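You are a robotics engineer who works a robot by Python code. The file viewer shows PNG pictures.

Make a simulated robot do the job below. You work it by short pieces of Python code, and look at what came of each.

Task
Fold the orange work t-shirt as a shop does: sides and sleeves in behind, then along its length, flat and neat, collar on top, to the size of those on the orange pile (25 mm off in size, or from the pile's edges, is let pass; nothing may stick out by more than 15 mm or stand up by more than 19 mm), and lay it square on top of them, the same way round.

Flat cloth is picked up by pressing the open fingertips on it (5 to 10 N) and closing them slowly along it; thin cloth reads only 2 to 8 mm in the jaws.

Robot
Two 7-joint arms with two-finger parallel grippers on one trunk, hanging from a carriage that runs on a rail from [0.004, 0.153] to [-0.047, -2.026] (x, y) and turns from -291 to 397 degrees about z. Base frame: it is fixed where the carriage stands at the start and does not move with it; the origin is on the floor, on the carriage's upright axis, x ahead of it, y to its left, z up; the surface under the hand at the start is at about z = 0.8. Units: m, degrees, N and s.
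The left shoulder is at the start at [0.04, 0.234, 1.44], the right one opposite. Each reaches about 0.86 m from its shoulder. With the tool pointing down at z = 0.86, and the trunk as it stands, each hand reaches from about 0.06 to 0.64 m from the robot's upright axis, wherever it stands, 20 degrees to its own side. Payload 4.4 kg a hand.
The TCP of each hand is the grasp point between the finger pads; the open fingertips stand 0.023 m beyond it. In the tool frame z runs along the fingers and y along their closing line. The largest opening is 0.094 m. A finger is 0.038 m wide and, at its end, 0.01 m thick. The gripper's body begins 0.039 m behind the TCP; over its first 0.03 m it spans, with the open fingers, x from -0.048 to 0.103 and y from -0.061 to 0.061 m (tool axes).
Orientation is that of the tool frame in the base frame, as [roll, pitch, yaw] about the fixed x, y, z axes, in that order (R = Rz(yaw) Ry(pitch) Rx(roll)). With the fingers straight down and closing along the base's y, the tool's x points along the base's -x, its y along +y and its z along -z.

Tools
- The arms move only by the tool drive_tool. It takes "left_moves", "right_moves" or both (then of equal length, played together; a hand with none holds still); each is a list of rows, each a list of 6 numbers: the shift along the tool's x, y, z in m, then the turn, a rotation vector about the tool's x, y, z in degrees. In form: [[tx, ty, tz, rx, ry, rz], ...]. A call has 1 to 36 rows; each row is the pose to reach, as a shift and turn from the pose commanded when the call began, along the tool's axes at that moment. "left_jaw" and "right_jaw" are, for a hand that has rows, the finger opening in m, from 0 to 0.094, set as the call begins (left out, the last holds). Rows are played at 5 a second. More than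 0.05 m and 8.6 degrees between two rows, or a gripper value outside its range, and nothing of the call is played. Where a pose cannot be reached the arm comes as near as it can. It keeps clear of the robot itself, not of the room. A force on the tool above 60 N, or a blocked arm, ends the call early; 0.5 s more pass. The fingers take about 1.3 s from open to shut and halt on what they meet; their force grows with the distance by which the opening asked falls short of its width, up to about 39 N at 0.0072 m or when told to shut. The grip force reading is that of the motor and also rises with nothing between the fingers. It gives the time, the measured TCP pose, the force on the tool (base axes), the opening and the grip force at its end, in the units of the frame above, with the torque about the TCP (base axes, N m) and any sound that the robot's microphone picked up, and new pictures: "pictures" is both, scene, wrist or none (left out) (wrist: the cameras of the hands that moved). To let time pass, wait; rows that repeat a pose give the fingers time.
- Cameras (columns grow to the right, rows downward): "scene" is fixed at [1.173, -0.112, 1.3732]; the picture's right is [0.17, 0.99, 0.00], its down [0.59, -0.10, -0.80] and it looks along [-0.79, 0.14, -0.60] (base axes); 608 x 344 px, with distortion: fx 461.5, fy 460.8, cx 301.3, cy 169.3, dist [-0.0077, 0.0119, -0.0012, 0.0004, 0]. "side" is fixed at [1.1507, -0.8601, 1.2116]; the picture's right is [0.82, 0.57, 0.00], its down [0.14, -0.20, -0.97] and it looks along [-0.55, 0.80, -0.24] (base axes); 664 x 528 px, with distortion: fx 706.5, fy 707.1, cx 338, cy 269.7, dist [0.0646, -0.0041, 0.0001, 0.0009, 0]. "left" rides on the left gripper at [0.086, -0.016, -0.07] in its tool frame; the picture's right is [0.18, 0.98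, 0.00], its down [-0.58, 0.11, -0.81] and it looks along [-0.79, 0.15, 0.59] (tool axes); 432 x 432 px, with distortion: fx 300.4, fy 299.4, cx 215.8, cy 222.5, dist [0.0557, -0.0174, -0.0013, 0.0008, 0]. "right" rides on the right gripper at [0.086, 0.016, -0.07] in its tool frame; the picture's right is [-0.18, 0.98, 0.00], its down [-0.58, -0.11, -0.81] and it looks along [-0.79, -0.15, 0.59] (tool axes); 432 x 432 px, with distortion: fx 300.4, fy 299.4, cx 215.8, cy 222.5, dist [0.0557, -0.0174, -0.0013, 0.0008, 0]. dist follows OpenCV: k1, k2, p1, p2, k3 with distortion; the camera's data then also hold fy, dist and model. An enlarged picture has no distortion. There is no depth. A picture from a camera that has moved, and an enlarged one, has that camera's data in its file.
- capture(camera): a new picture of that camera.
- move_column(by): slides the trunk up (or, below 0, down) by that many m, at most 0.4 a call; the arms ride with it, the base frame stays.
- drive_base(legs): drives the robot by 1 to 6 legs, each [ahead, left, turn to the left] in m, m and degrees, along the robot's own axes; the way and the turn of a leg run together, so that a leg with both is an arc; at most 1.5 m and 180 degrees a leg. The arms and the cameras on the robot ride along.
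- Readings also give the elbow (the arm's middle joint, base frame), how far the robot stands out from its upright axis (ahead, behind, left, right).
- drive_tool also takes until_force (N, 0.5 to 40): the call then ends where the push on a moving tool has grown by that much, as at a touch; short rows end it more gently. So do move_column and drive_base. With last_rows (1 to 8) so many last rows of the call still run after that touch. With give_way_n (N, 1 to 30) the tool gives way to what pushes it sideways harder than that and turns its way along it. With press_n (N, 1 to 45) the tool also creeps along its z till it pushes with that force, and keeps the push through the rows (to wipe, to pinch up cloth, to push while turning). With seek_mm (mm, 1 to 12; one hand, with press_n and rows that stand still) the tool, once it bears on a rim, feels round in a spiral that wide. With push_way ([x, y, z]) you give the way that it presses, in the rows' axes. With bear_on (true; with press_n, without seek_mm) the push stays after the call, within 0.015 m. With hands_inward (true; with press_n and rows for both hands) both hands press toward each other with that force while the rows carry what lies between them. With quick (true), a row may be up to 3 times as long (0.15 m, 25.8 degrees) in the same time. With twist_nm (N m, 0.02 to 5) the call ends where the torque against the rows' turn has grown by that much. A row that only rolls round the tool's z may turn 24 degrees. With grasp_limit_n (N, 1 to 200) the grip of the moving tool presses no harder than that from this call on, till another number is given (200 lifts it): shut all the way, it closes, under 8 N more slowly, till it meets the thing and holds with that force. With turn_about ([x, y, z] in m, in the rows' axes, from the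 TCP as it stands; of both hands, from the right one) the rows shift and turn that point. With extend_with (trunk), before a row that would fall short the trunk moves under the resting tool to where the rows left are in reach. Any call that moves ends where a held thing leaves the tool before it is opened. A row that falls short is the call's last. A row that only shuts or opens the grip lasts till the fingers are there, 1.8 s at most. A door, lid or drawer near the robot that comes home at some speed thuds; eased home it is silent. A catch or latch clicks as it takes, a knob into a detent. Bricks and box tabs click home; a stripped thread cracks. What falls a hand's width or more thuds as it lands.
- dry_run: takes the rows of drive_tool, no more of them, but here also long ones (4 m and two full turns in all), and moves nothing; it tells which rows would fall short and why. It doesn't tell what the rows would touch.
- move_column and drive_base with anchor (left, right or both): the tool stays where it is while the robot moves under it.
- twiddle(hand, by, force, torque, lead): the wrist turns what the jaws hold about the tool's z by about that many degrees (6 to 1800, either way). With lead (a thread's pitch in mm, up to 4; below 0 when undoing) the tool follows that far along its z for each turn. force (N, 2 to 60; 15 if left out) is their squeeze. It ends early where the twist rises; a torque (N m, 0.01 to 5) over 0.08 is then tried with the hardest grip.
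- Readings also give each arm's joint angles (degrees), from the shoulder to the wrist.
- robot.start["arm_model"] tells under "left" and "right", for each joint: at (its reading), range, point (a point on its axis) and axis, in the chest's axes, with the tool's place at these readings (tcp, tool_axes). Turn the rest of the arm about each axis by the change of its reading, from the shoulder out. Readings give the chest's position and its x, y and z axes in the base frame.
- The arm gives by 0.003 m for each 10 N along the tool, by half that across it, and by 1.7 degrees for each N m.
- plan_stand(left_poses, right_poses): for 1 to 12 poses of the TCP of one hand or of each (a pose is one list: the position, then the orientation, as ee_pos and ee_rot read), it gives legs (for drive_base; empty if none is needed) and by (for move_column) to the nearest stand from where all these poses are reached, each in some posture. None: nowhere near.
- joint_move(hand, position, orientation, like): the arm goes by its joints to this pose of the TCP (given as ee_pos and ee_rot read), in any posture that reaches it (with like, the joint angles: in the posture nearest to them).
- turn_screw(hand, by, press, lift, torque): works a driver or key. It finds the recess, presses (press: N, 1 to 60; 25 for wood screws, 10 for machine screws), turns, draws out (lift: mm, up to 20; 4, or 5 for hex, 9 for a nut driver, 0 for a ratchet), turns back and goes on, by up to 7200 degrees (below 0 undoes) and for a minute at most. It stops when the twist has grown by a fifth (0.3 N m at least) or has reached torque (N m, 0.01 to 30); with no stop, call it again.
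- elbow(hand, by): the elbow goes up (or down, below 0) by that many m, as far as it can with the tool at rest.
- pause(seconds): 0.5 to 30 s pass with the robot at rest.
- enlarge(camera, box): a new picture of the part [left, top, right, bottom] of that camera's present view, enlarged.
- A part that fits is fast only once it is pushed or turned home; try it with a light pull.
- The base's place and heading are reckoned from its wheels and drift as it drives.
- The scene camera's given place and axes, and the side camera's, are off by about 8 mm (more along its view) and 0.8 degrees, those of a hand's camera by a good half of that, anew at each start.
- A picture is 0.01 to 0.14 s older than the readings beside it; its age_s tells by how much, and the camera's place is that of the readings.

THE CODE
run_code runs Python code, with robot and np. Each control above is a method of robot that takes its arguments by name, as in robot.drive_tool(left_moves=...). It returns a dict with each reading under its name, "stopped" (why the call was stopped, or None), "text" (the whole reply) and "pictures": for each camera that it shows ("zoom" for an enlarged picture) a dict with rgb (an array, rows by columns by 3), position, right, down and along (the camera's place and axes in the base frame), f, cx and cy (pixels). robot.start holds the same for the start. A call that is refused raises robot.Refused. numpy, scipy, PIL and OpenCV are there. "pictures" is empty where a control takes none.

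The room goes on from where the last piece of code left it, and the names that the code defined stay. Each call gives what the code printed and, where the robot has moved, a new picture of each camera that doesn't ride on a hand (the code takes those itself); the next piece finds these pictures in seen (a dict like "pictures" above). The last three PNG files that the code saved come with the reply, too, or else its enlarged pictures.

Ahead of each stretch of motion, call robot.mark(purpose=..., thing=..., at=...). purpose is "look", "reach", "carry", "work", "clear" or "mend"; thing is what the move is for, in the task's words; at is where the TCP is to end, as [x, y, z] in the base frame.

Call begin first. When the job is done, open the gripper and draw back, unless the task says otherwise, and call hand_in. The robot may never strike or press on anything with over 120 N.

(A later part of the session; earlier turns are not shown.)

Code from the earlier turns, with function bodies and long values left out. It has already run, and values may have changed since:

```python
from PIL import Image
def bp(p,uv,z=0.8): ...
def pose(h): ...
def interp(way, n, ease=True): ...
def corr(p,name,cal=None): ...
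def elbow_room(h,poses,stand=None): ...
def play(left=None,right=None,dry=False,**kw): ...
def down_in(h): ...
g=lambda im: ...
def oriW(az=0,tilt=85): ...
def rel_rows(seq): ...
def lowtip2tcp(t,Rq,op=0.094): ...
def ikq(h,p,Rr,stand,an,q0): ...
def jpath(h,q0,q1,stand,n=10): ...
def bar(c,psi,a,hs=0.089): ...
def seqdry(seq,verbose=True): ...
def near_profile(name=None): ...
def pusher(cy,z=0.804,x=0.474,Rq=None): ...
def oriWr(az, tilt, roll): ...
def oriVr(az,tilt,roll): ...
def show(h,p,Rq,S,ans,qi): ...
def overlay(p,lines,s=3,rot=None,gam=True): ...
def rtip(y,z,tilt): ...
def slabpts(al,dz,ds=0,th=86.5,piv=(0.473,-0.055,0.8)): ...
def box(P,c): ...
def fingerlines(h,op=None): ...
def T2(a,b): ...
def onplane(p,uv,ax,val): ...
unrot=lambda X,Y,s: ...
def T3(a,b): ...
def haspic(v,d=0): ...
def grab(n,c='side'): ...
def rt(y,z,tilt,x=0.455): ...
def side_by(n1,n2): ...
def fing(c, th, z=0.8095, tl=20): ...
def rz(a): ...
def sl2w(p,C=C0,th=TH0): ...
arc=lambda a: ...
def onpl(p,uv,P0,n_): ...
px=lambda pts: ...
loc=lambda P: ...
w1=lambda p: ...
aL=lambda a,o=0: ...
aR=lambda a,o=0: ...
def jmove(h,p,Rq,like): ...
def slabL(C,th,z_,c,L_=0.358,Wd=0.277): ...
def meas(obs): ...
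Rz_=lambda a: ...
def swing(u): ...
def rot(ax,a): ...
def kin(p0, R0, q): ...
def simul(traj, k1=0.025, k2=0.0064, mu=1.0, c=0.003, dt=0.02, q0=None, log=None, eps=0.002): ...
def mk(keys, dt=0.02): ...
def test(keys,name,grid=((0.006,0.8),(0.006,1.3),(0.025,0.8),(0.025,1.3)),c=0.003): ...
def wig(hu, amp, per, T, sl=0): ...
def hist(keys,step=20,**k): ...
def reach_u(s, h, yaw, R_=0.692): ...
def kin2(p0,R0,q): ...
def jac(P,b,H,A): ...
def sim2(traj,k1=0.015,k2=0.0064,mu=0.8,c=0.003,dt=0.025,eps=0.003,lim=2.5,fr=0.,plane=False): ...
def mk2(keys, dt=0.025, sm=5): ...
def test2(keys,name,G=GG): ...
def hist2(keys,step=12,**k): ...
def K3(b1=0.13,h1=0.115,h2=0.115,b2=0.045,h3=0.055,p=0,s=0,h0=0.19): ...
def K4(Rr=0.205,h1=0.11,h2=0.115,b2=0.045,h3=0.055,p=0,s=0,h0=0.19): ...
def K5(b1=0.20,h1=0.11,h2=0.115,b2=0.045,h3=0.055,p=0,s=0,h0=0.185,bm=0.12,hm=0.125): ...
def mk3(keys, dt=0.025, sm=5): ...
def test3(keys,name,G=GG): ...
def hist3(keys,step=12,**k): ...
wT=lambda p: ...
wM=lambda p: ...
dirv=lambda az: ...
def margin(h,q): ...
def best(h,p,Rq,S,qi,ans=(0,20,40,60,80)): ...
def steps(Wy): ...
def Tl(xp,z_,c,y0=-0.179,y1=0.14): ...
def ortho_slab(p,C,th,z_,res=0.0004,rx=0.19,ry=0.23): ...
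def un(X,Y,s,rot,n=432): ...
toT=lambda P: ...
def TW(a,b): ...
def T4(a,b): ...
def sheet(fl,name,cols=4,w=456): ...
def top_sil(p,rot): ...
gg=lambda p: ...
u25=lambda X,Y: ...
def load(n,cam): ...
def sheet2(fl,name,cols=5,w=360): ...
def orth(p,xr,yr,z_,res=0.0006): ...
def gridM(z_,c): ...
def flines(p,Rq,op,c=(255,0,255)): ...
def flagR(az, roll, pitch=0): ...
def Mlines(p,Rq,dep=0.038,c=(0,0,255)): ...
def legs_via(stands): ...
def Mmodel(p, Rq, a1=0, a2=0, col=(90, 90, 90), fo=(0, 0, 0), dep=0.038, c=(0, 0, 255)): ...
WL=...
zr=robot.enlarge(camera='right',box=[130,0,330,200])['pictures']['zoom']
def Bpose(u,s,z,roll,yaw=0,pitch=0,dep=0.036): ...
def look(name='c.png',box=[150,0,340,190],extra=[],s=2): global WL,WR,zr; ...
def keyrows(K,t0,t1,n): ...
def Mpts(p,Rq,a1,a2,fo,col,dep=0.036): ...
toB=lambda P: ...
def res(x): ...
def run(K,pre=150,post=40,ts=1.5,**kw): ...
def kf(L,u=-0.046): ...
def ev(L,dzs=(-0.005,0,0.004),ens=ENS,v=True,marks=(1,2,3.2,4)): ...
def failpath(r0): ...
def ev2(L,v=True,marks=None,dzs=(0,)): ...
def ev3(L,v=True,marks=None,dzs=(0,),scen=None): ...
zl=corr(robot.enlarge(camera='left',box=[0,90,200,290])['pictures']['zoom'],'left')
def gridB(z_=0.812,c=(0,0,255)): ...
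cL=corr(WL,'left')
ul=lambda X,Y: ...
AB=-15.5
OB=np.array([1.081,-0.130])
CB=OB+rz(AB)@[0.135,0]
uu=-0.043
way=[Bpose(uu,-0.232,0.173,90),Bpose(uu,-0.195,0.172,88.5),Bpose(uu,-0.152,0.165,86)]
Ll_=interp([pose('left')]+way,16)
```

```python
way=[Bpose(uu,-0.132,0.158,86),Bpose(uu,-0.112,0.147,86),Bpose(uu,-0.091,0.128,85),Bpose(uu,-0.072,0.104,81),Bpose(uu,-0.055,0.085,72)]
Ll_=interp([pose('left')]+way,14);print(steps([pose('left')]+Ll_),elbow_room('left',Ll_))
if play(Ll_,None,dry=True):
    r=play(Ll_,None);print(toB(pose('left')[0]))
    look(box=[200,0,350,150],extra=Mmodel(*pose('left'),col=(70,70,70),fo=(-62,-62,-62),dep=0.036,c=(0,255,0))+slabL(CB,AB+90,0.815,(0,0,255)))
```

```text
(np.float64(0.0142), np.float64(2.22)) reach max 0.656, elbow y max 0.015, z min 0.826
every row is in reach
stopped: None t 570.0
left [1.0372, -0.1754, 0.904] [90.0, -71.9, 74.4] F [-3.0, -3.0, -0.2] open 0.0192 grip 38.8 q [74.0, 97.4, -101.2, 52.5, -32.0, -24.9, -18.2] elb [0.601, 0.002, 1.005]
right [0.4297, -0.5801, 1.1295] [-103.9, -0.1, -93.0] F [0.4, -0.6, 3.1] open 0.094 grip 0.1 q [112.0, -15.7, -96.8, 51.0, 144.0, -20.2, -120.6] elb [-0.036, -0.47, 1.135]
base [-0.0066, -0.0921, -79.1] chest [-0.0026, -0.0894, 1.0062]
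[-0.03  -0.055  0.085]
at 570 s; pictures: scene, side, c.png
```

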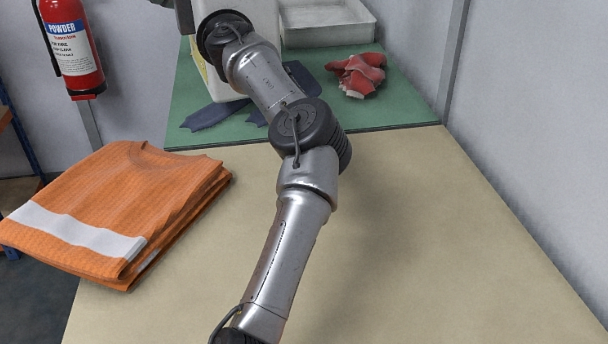

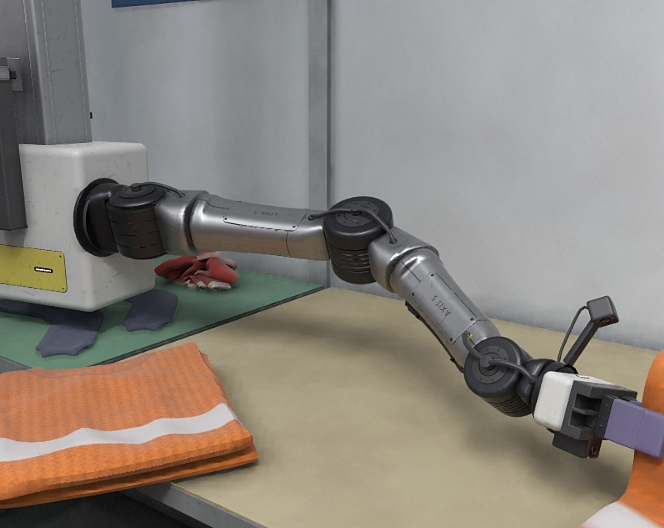

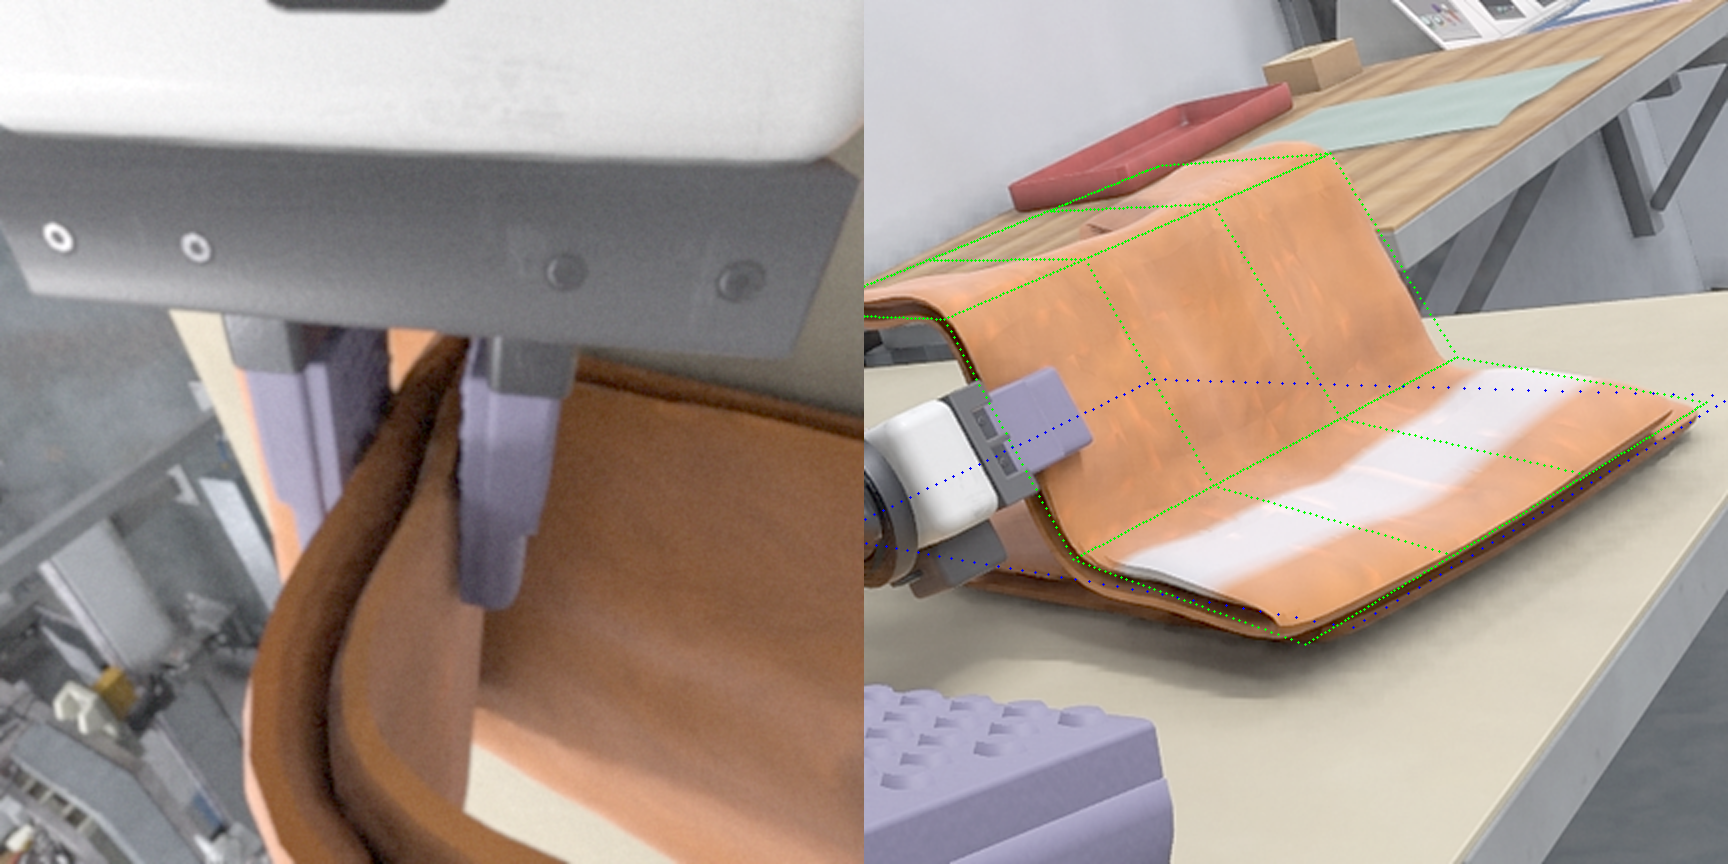

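```python
way=[Bpose(uu,-0.043,0.070,60),Bpose(uu,-0.028,0.065,45),Bpose(uu,-0.010,0.062,22)]
Ll_=interp([pose('left')]+way,13);print(steps([pose('left')]+Ll_),elbow_room('left',Ll_))
if play(Ll_+[Bpose(uu,0,0.046,0)],None,dry=True):
    r=play(Ll_,None);print(toB(pose('left')[0]))
    look(box=[200,0,360,160],extra=slabL(CB,AB+90,0.815,(0,0,255)))
```

```text
(np.float64(0.0061), np.float64(4.93)) reach max 0.670, elbow y max 0.019, z min 0.826
every row is in reach
stopped: None t 573.1
left [1.0497, -0.1318, 0.8807] [90.1, -21.7, 74.7] F [-2.4, -3.1, -0.1] open 0.0192 grip 39.2 q [78.9, 96.6, -114.2, 45.4, -45.7, -24.2, 52.6] elb [0.601, 0.0, 0.996]
right [0.4298, -0.58, 1.1295] [-103.9, -0.1, -93.0] F [0.4, -0.5, 3.1] open 0.094 grip 0.1 q [112.0, -15.7, -96.8, 51.0, 144.0, -20.2, -120.6] elb [-0.036, -0.47, 1.135]
base [-0.0066, -0.092, -79.1] chest [-0.0026, -0.0894, 1.0062]
[-0.03  -0.01   0.062]
at 573 s; pictures: scene, side, c.png
```

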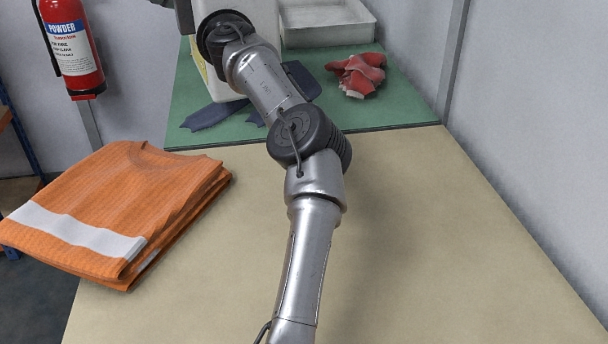

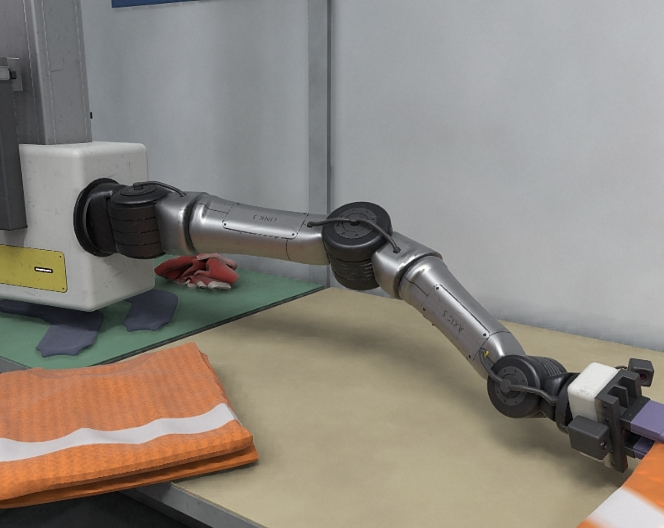

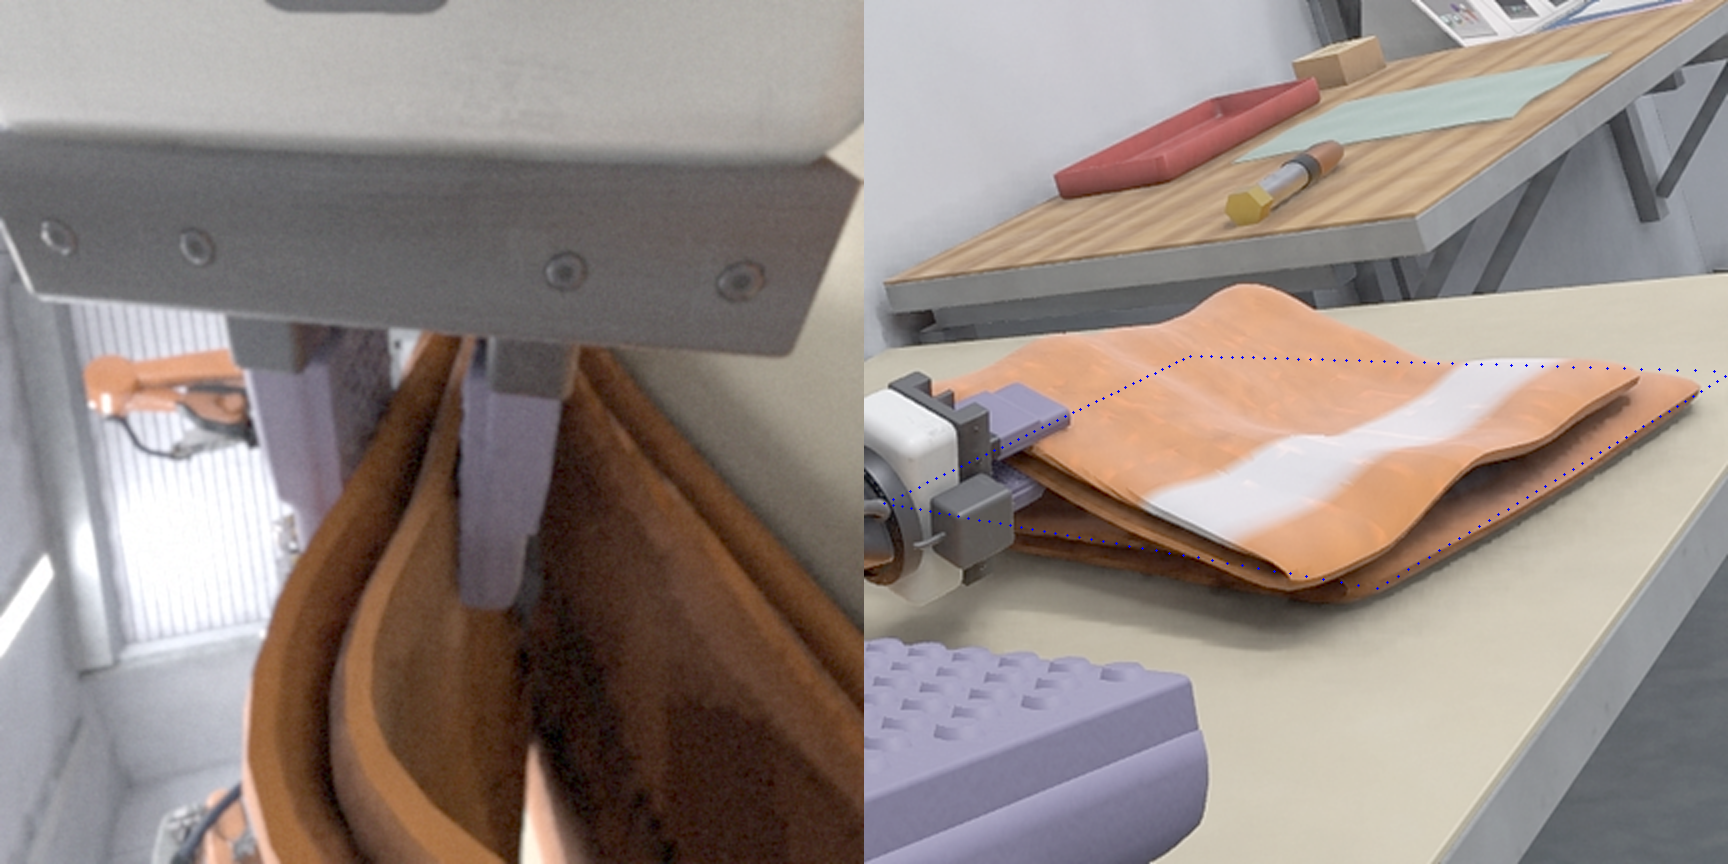

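```python
way=[Bpose(uu,-0.004,0.052,8),Bpose(-0.038,0.0,0.046,0),Bpose(-0.024,0.0,0.046,0)]
Ll_=interp([pose('left')]+way,11);print(steps([pose('left')]+Ll_),elbow_room('left',Ll_))
if play(Ll_,None,dry=True):
    r=play(Ll_,None);print(toB(pose('left')[0]))
    look(box=[200,0,360,160],extra=slabL(CB,AB+90,0.815,(0,0,255)))
```

```text
(np.float64(0.0078), np.float64(2.81)) reach max 0.694, elbow y max 0.018, z min 0.835
every row is in reach
stopped: None t 576.1
left [1.0699, -0.127, 0.8645] [90.0, -0.4, 74.2] F [-4.9, -1.3, 1.1] open 0.0192 grip 39.2 q [72.9, 87.3, -127.9, 29.0, -53.7, -24.9, 103.0] elb [0.608, -0.051, 0.975]
right [0.4298, -0.5802, 1.1296] [-103.9, -0.2, -93.0] F [0.4, -0.5, 3.3] open 0.094 grip 0.1 q [112.0, -15.7, -96.8, 51.0, 144.0, -20.2, -120.6] elb [-0.036, -0.47, 1.135]
base [-0.0066, -0.0921, -79.1] chest [-0.0026, -0.0896, 1.0062]
[-0.011 -0.     0.046]
at 576 s; pictures: scene, side, c.png
```

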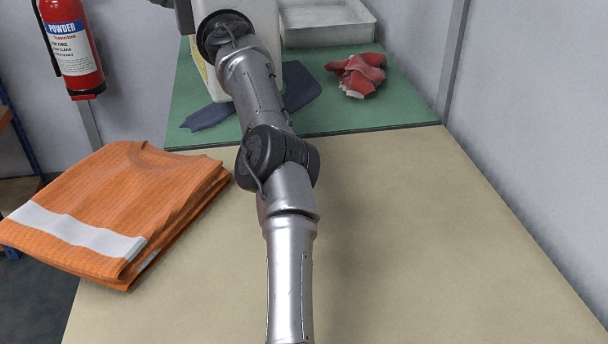

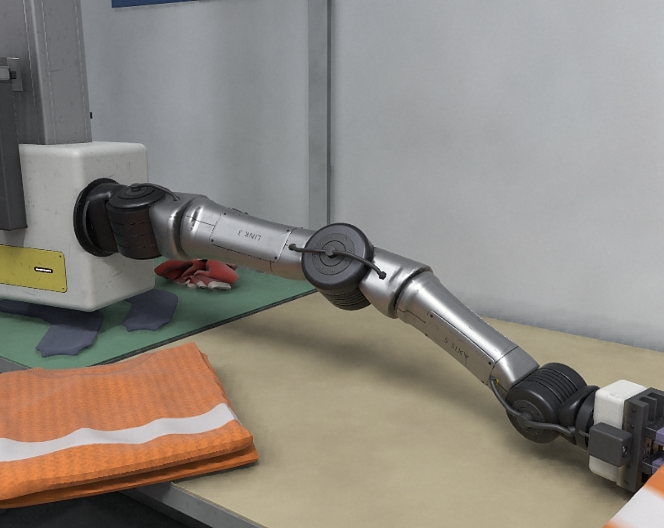

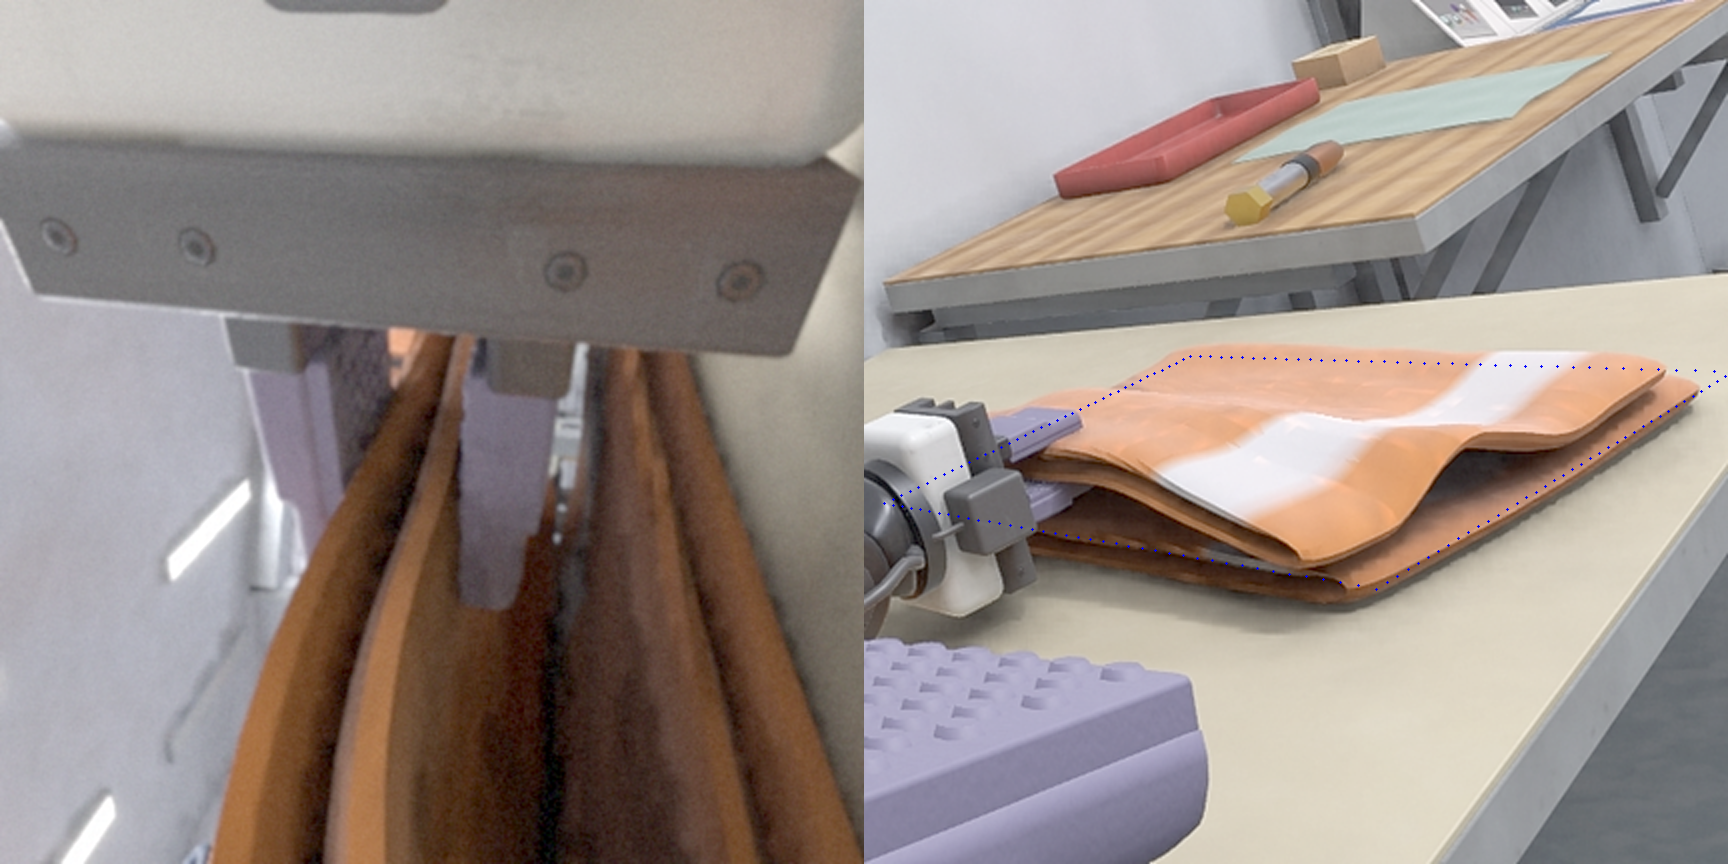

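```python
def tipB(u,s,ztcp,yaw=0,pitch=0):
    Rq=flagR(AB+yaw,0,pitch);return (np.r_[OB+rz(AB)@[u,s],ztcp]-Rq.apply([0,0,0.023]),Rq)
p0=pose('left');Ll_=[p0]*4+interp([p0,tipB(-0.02,0,0.8645),tipB(-0.055,0,0.872)],8)
if play(Ll_,None,dry=True):
    robot.mark(purpose='clear',thing='second shirt of the orange pile',at=[float(v) for v in Ll_[-1][0]])
    r=play(Ll_,None,left_jaw=0.052);print(toB(pose('left')[0]))
    look(box=[220,0,360,140],extra=slabL(CB,AB+90,0.815,(0,0,255)))
```

```text
every row is in reach
stopped: None t 579.8
left [1.0063, -0.1085, 0.8726] [90.0, 0.0, 74.9] F [-3.3, -1.2, 1.8] open 0.0522 grip 0.0 q [74.4, 106.1, -109.5, 63.3, -38.7, -31.7, 63.8] elb [0.583, 0.057, 1.016]
right [0.43, -0.5801, 1.1295] [-103.9, -0.2, -93.0] F [0.0, -0.1, 3.1] open 0.094 grip 0.0 q [112.1, -15.7, -96.8, 51.0, 144.0, -20.2, -120.6] elb [-0.036, -0.47, 1.134]
base [-0.0066, -0.0921, -79.1] chest [-0.0025, -0.0895, 1.0056]
[-0.078  0.001  0.054]
at 580 s; pictures: scene, side, c.png
```

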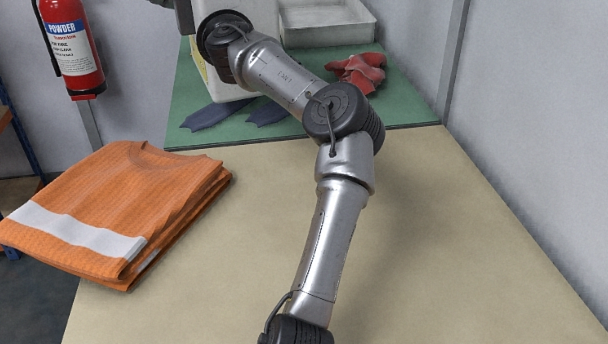

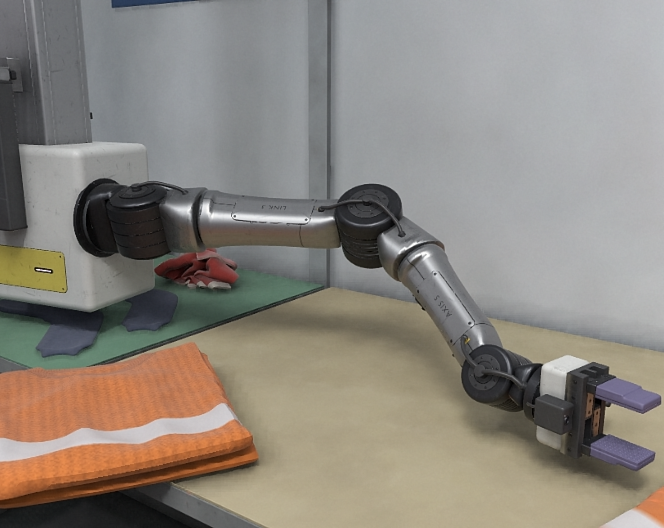

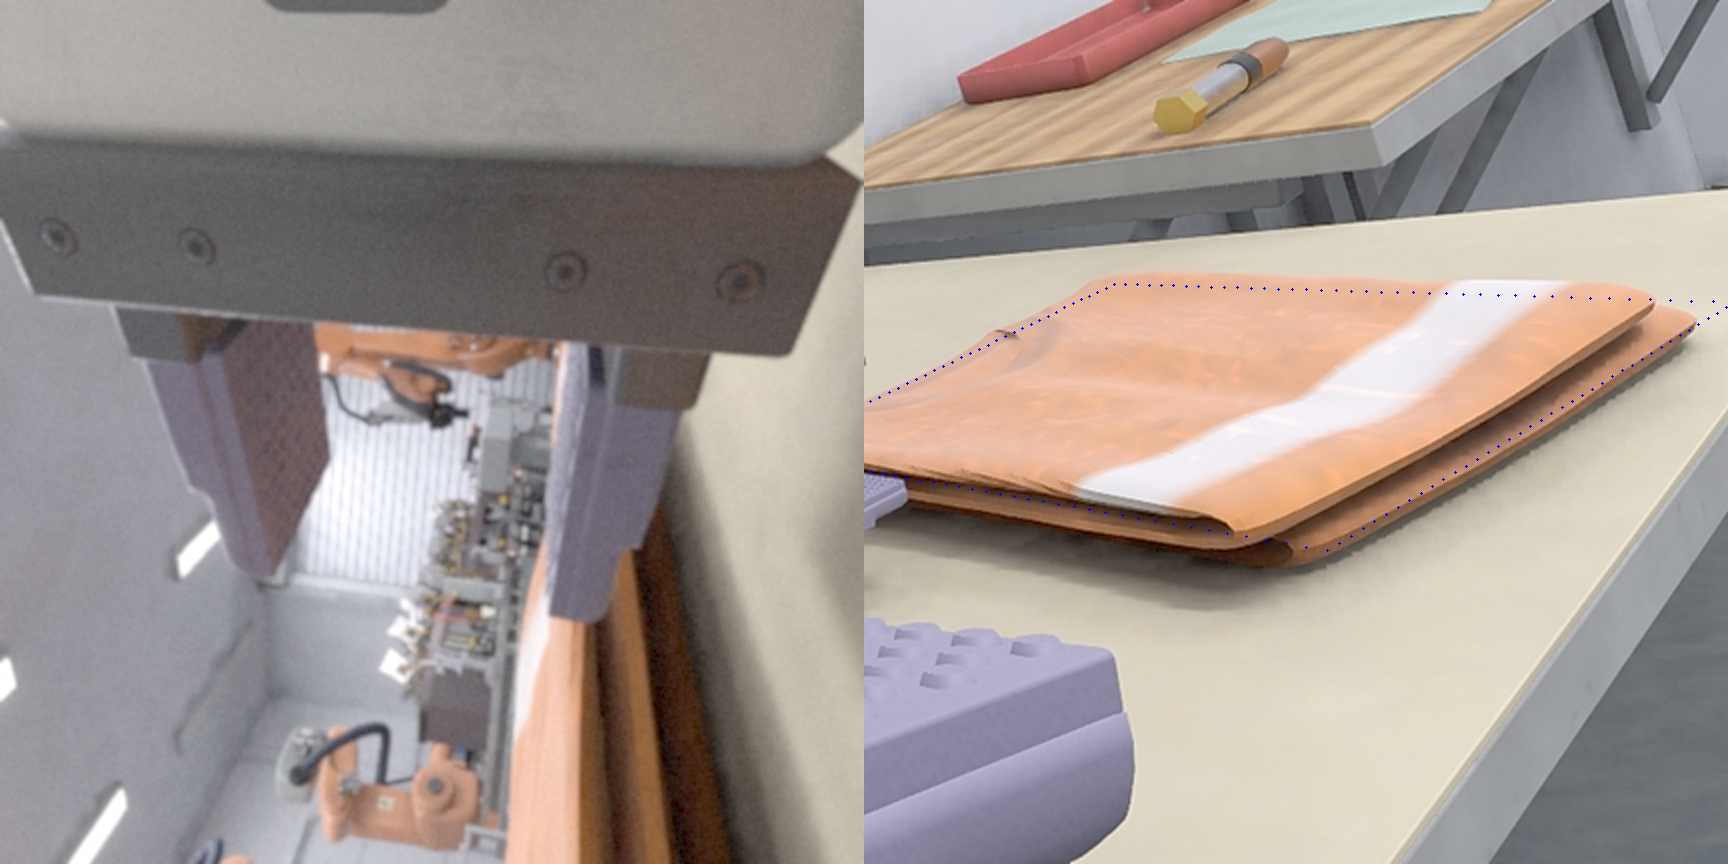

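```python
for nm,P_,z_ in(('M fn',(1240,536),0.8285),('M ff',(1654,303),0.8285),('B fn',(1300,556),0.8098),('B ff',(1696,324),0.8098),('M near up',(870,468),0.833),('M near up',(1100,503),0.833),('M fold',(1480,425),0.828),('B fold',(1520,440),0.809)): print(nm,toB(bp(zr,un(P_[0]-864,P_[1],2,-1),z_)[0]))
z8=corr(robot.enlarge(camera='side',box=[580,450,664,528])['pictures']['zoom'],'side');Image.fromarray(overlay(z8,slabL(CB,AB+90,0.81,(0,0,255))+slabL(CB+rz(AB)@[-0.025,0],AB+90,0.833,(0,255,0)),2)).save('b.png')
cL=corr(WL,'left');Image.fromarray(overlay(cL,slabL(CB,AB+90,0.805,(0,0,255))+slabL(CB+rz(AB)@[-0.025,0],AB+90,0.824,(0,255,0)),2,1)).save('a.png')
```

```text
M fn [-0.028 -0.164  0.01 ]
M ff [ 0.233 -0.171  0.01 ]
B fn [-0.002 -0.164 -0.009]
B ff [ 0.258 -0.169 -0.009]
M near up [-0.033  0.046  0.014]
M near up [-0.029 -0.096  0.014]
M fold [ 0.093 -0.182  0.009]
B fold [ 0.123 -0.173 -0.01 ]
at 580 s; pictures: b.png, a.png
```

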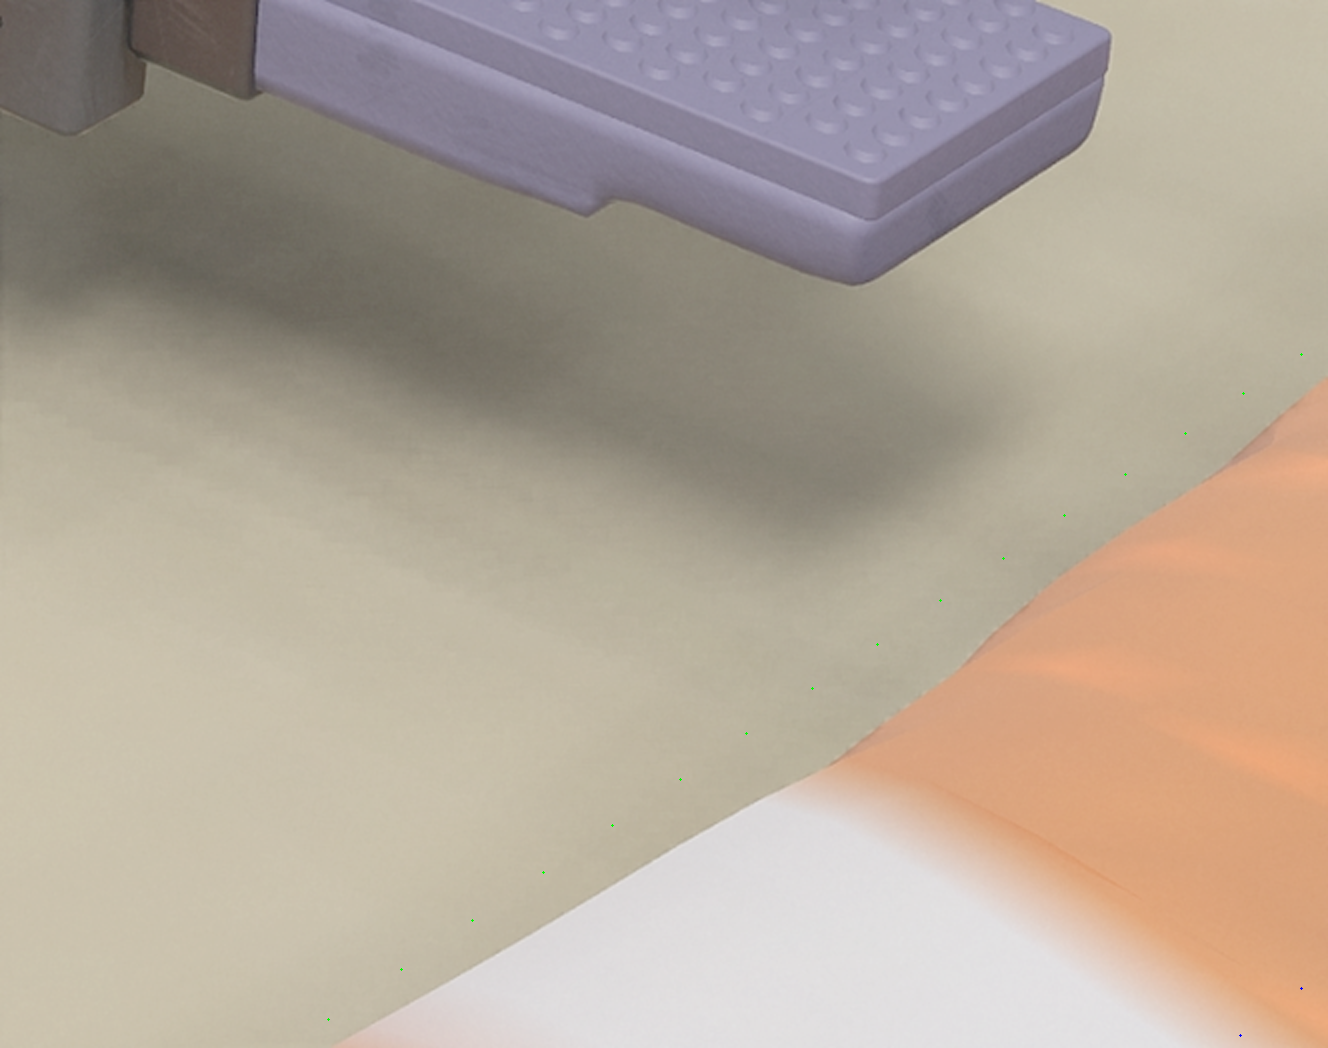

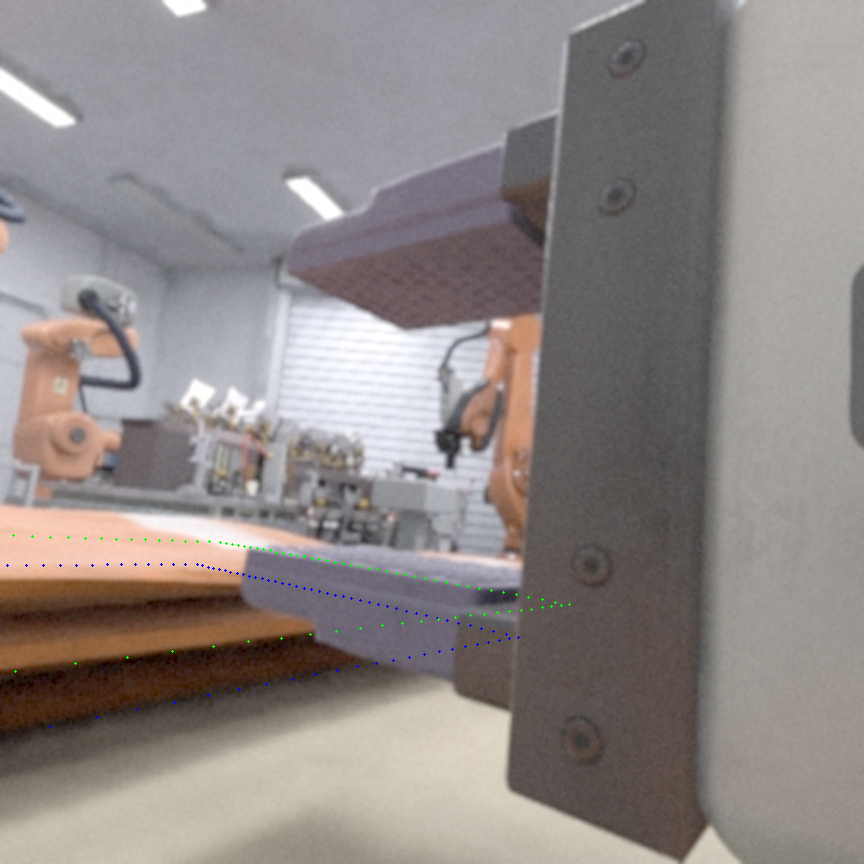

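```python
p0=pose('left');Ll_=[p0]*2+interp([p0,tipB(-0.001,0,0.8735)],9);print(elbow_room('left',Ll_))
if play(Ll_,None,dry=True):
    robot.mark(purpose='work',thing='second shirt of the orange pile',at=[float(v) for v in Ll_[-1][0]])
    r=play(Ll_,None,left_jaw=0.094);print(toB(pose('left')[0]))
    look(box=[220,0,360,140],extra=slabL(CB,AB+90,0.815,(0,0,255)))
```

```text
reach max 0.679, elbow y max 0.081, z min 0.781
every row is in reach
stopped: None t 583.4
left [1.0576, -0.1239, 0.8729] [90.0, 0.1, 74.3] F [-4.3, -1.9, 1.2] open 0.094 grip 0.0 q [74.8, 93.9, -116.8, 39.8, -51.3, -24.5, 86.9] elb [0.604, -0.015, 0.991]
right [0.4297, -0.58, 1.1294] [-103.9, -0.1, -93.1] F [-0.2, -0.1, 2.9] open 0.094 grip 0.0 q [112.1, -15.7, -96.8, 51.0, 144.0, -20.2, -120.6] elb [-0.036, -0.47, 1.134]
base [-0.0066, -0.0921, -79.1] chest [-0.0027, -0.0893, 1.0056]
[-0.024 -0.     0.054]
at 583 s; pictures: scene, side, c.png
```

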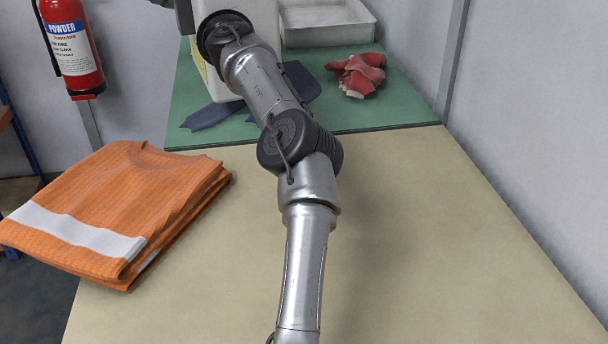

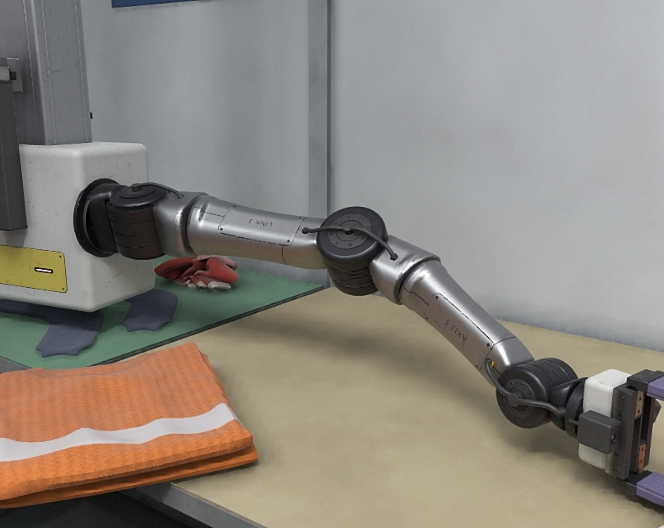

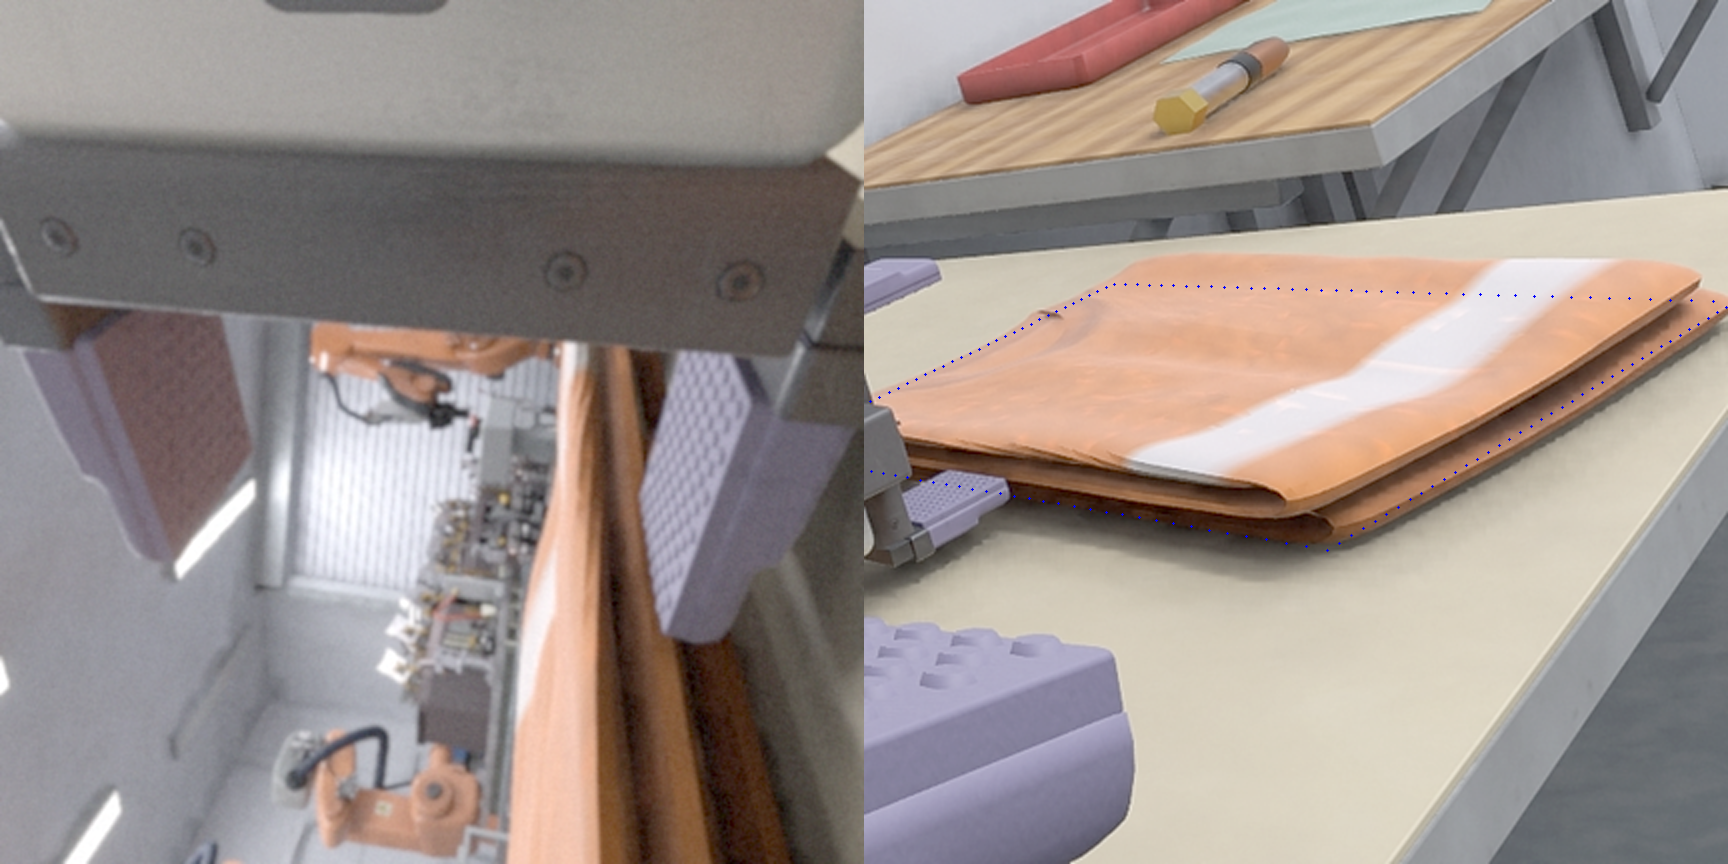

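```python
look(box=[225,0,345,120],name='c.png')
zr=corr(robot.enlarge(camera='right',box=[230,0,330,100])['pictures']['zoom'],'right');Image.fromarray(overlay(zr,[],3,-1)).save('a.png')
zr2=corr(robot.enlarge(camera='right',box=[220,0,360,140])['pictures']['zoom'],'right')
for nm,P_,z_ in(('M fn',(1287,499),0.8285),('M ff',(1700,282),0.8285),('B fn',(1337,528),0.8098)): print(nm,toB(bp(zr2,un(P_[0]-864,P_[1],2,-1),z_)[0]))
```

```text
M fn [ 0.006 -0.158  0.01 ]
M ff [ 0.26  -0.175  0.01 ]
B fn [ 0.024 -0.161 -0.009]
at 583 s; pictures: c.png, a.png
```

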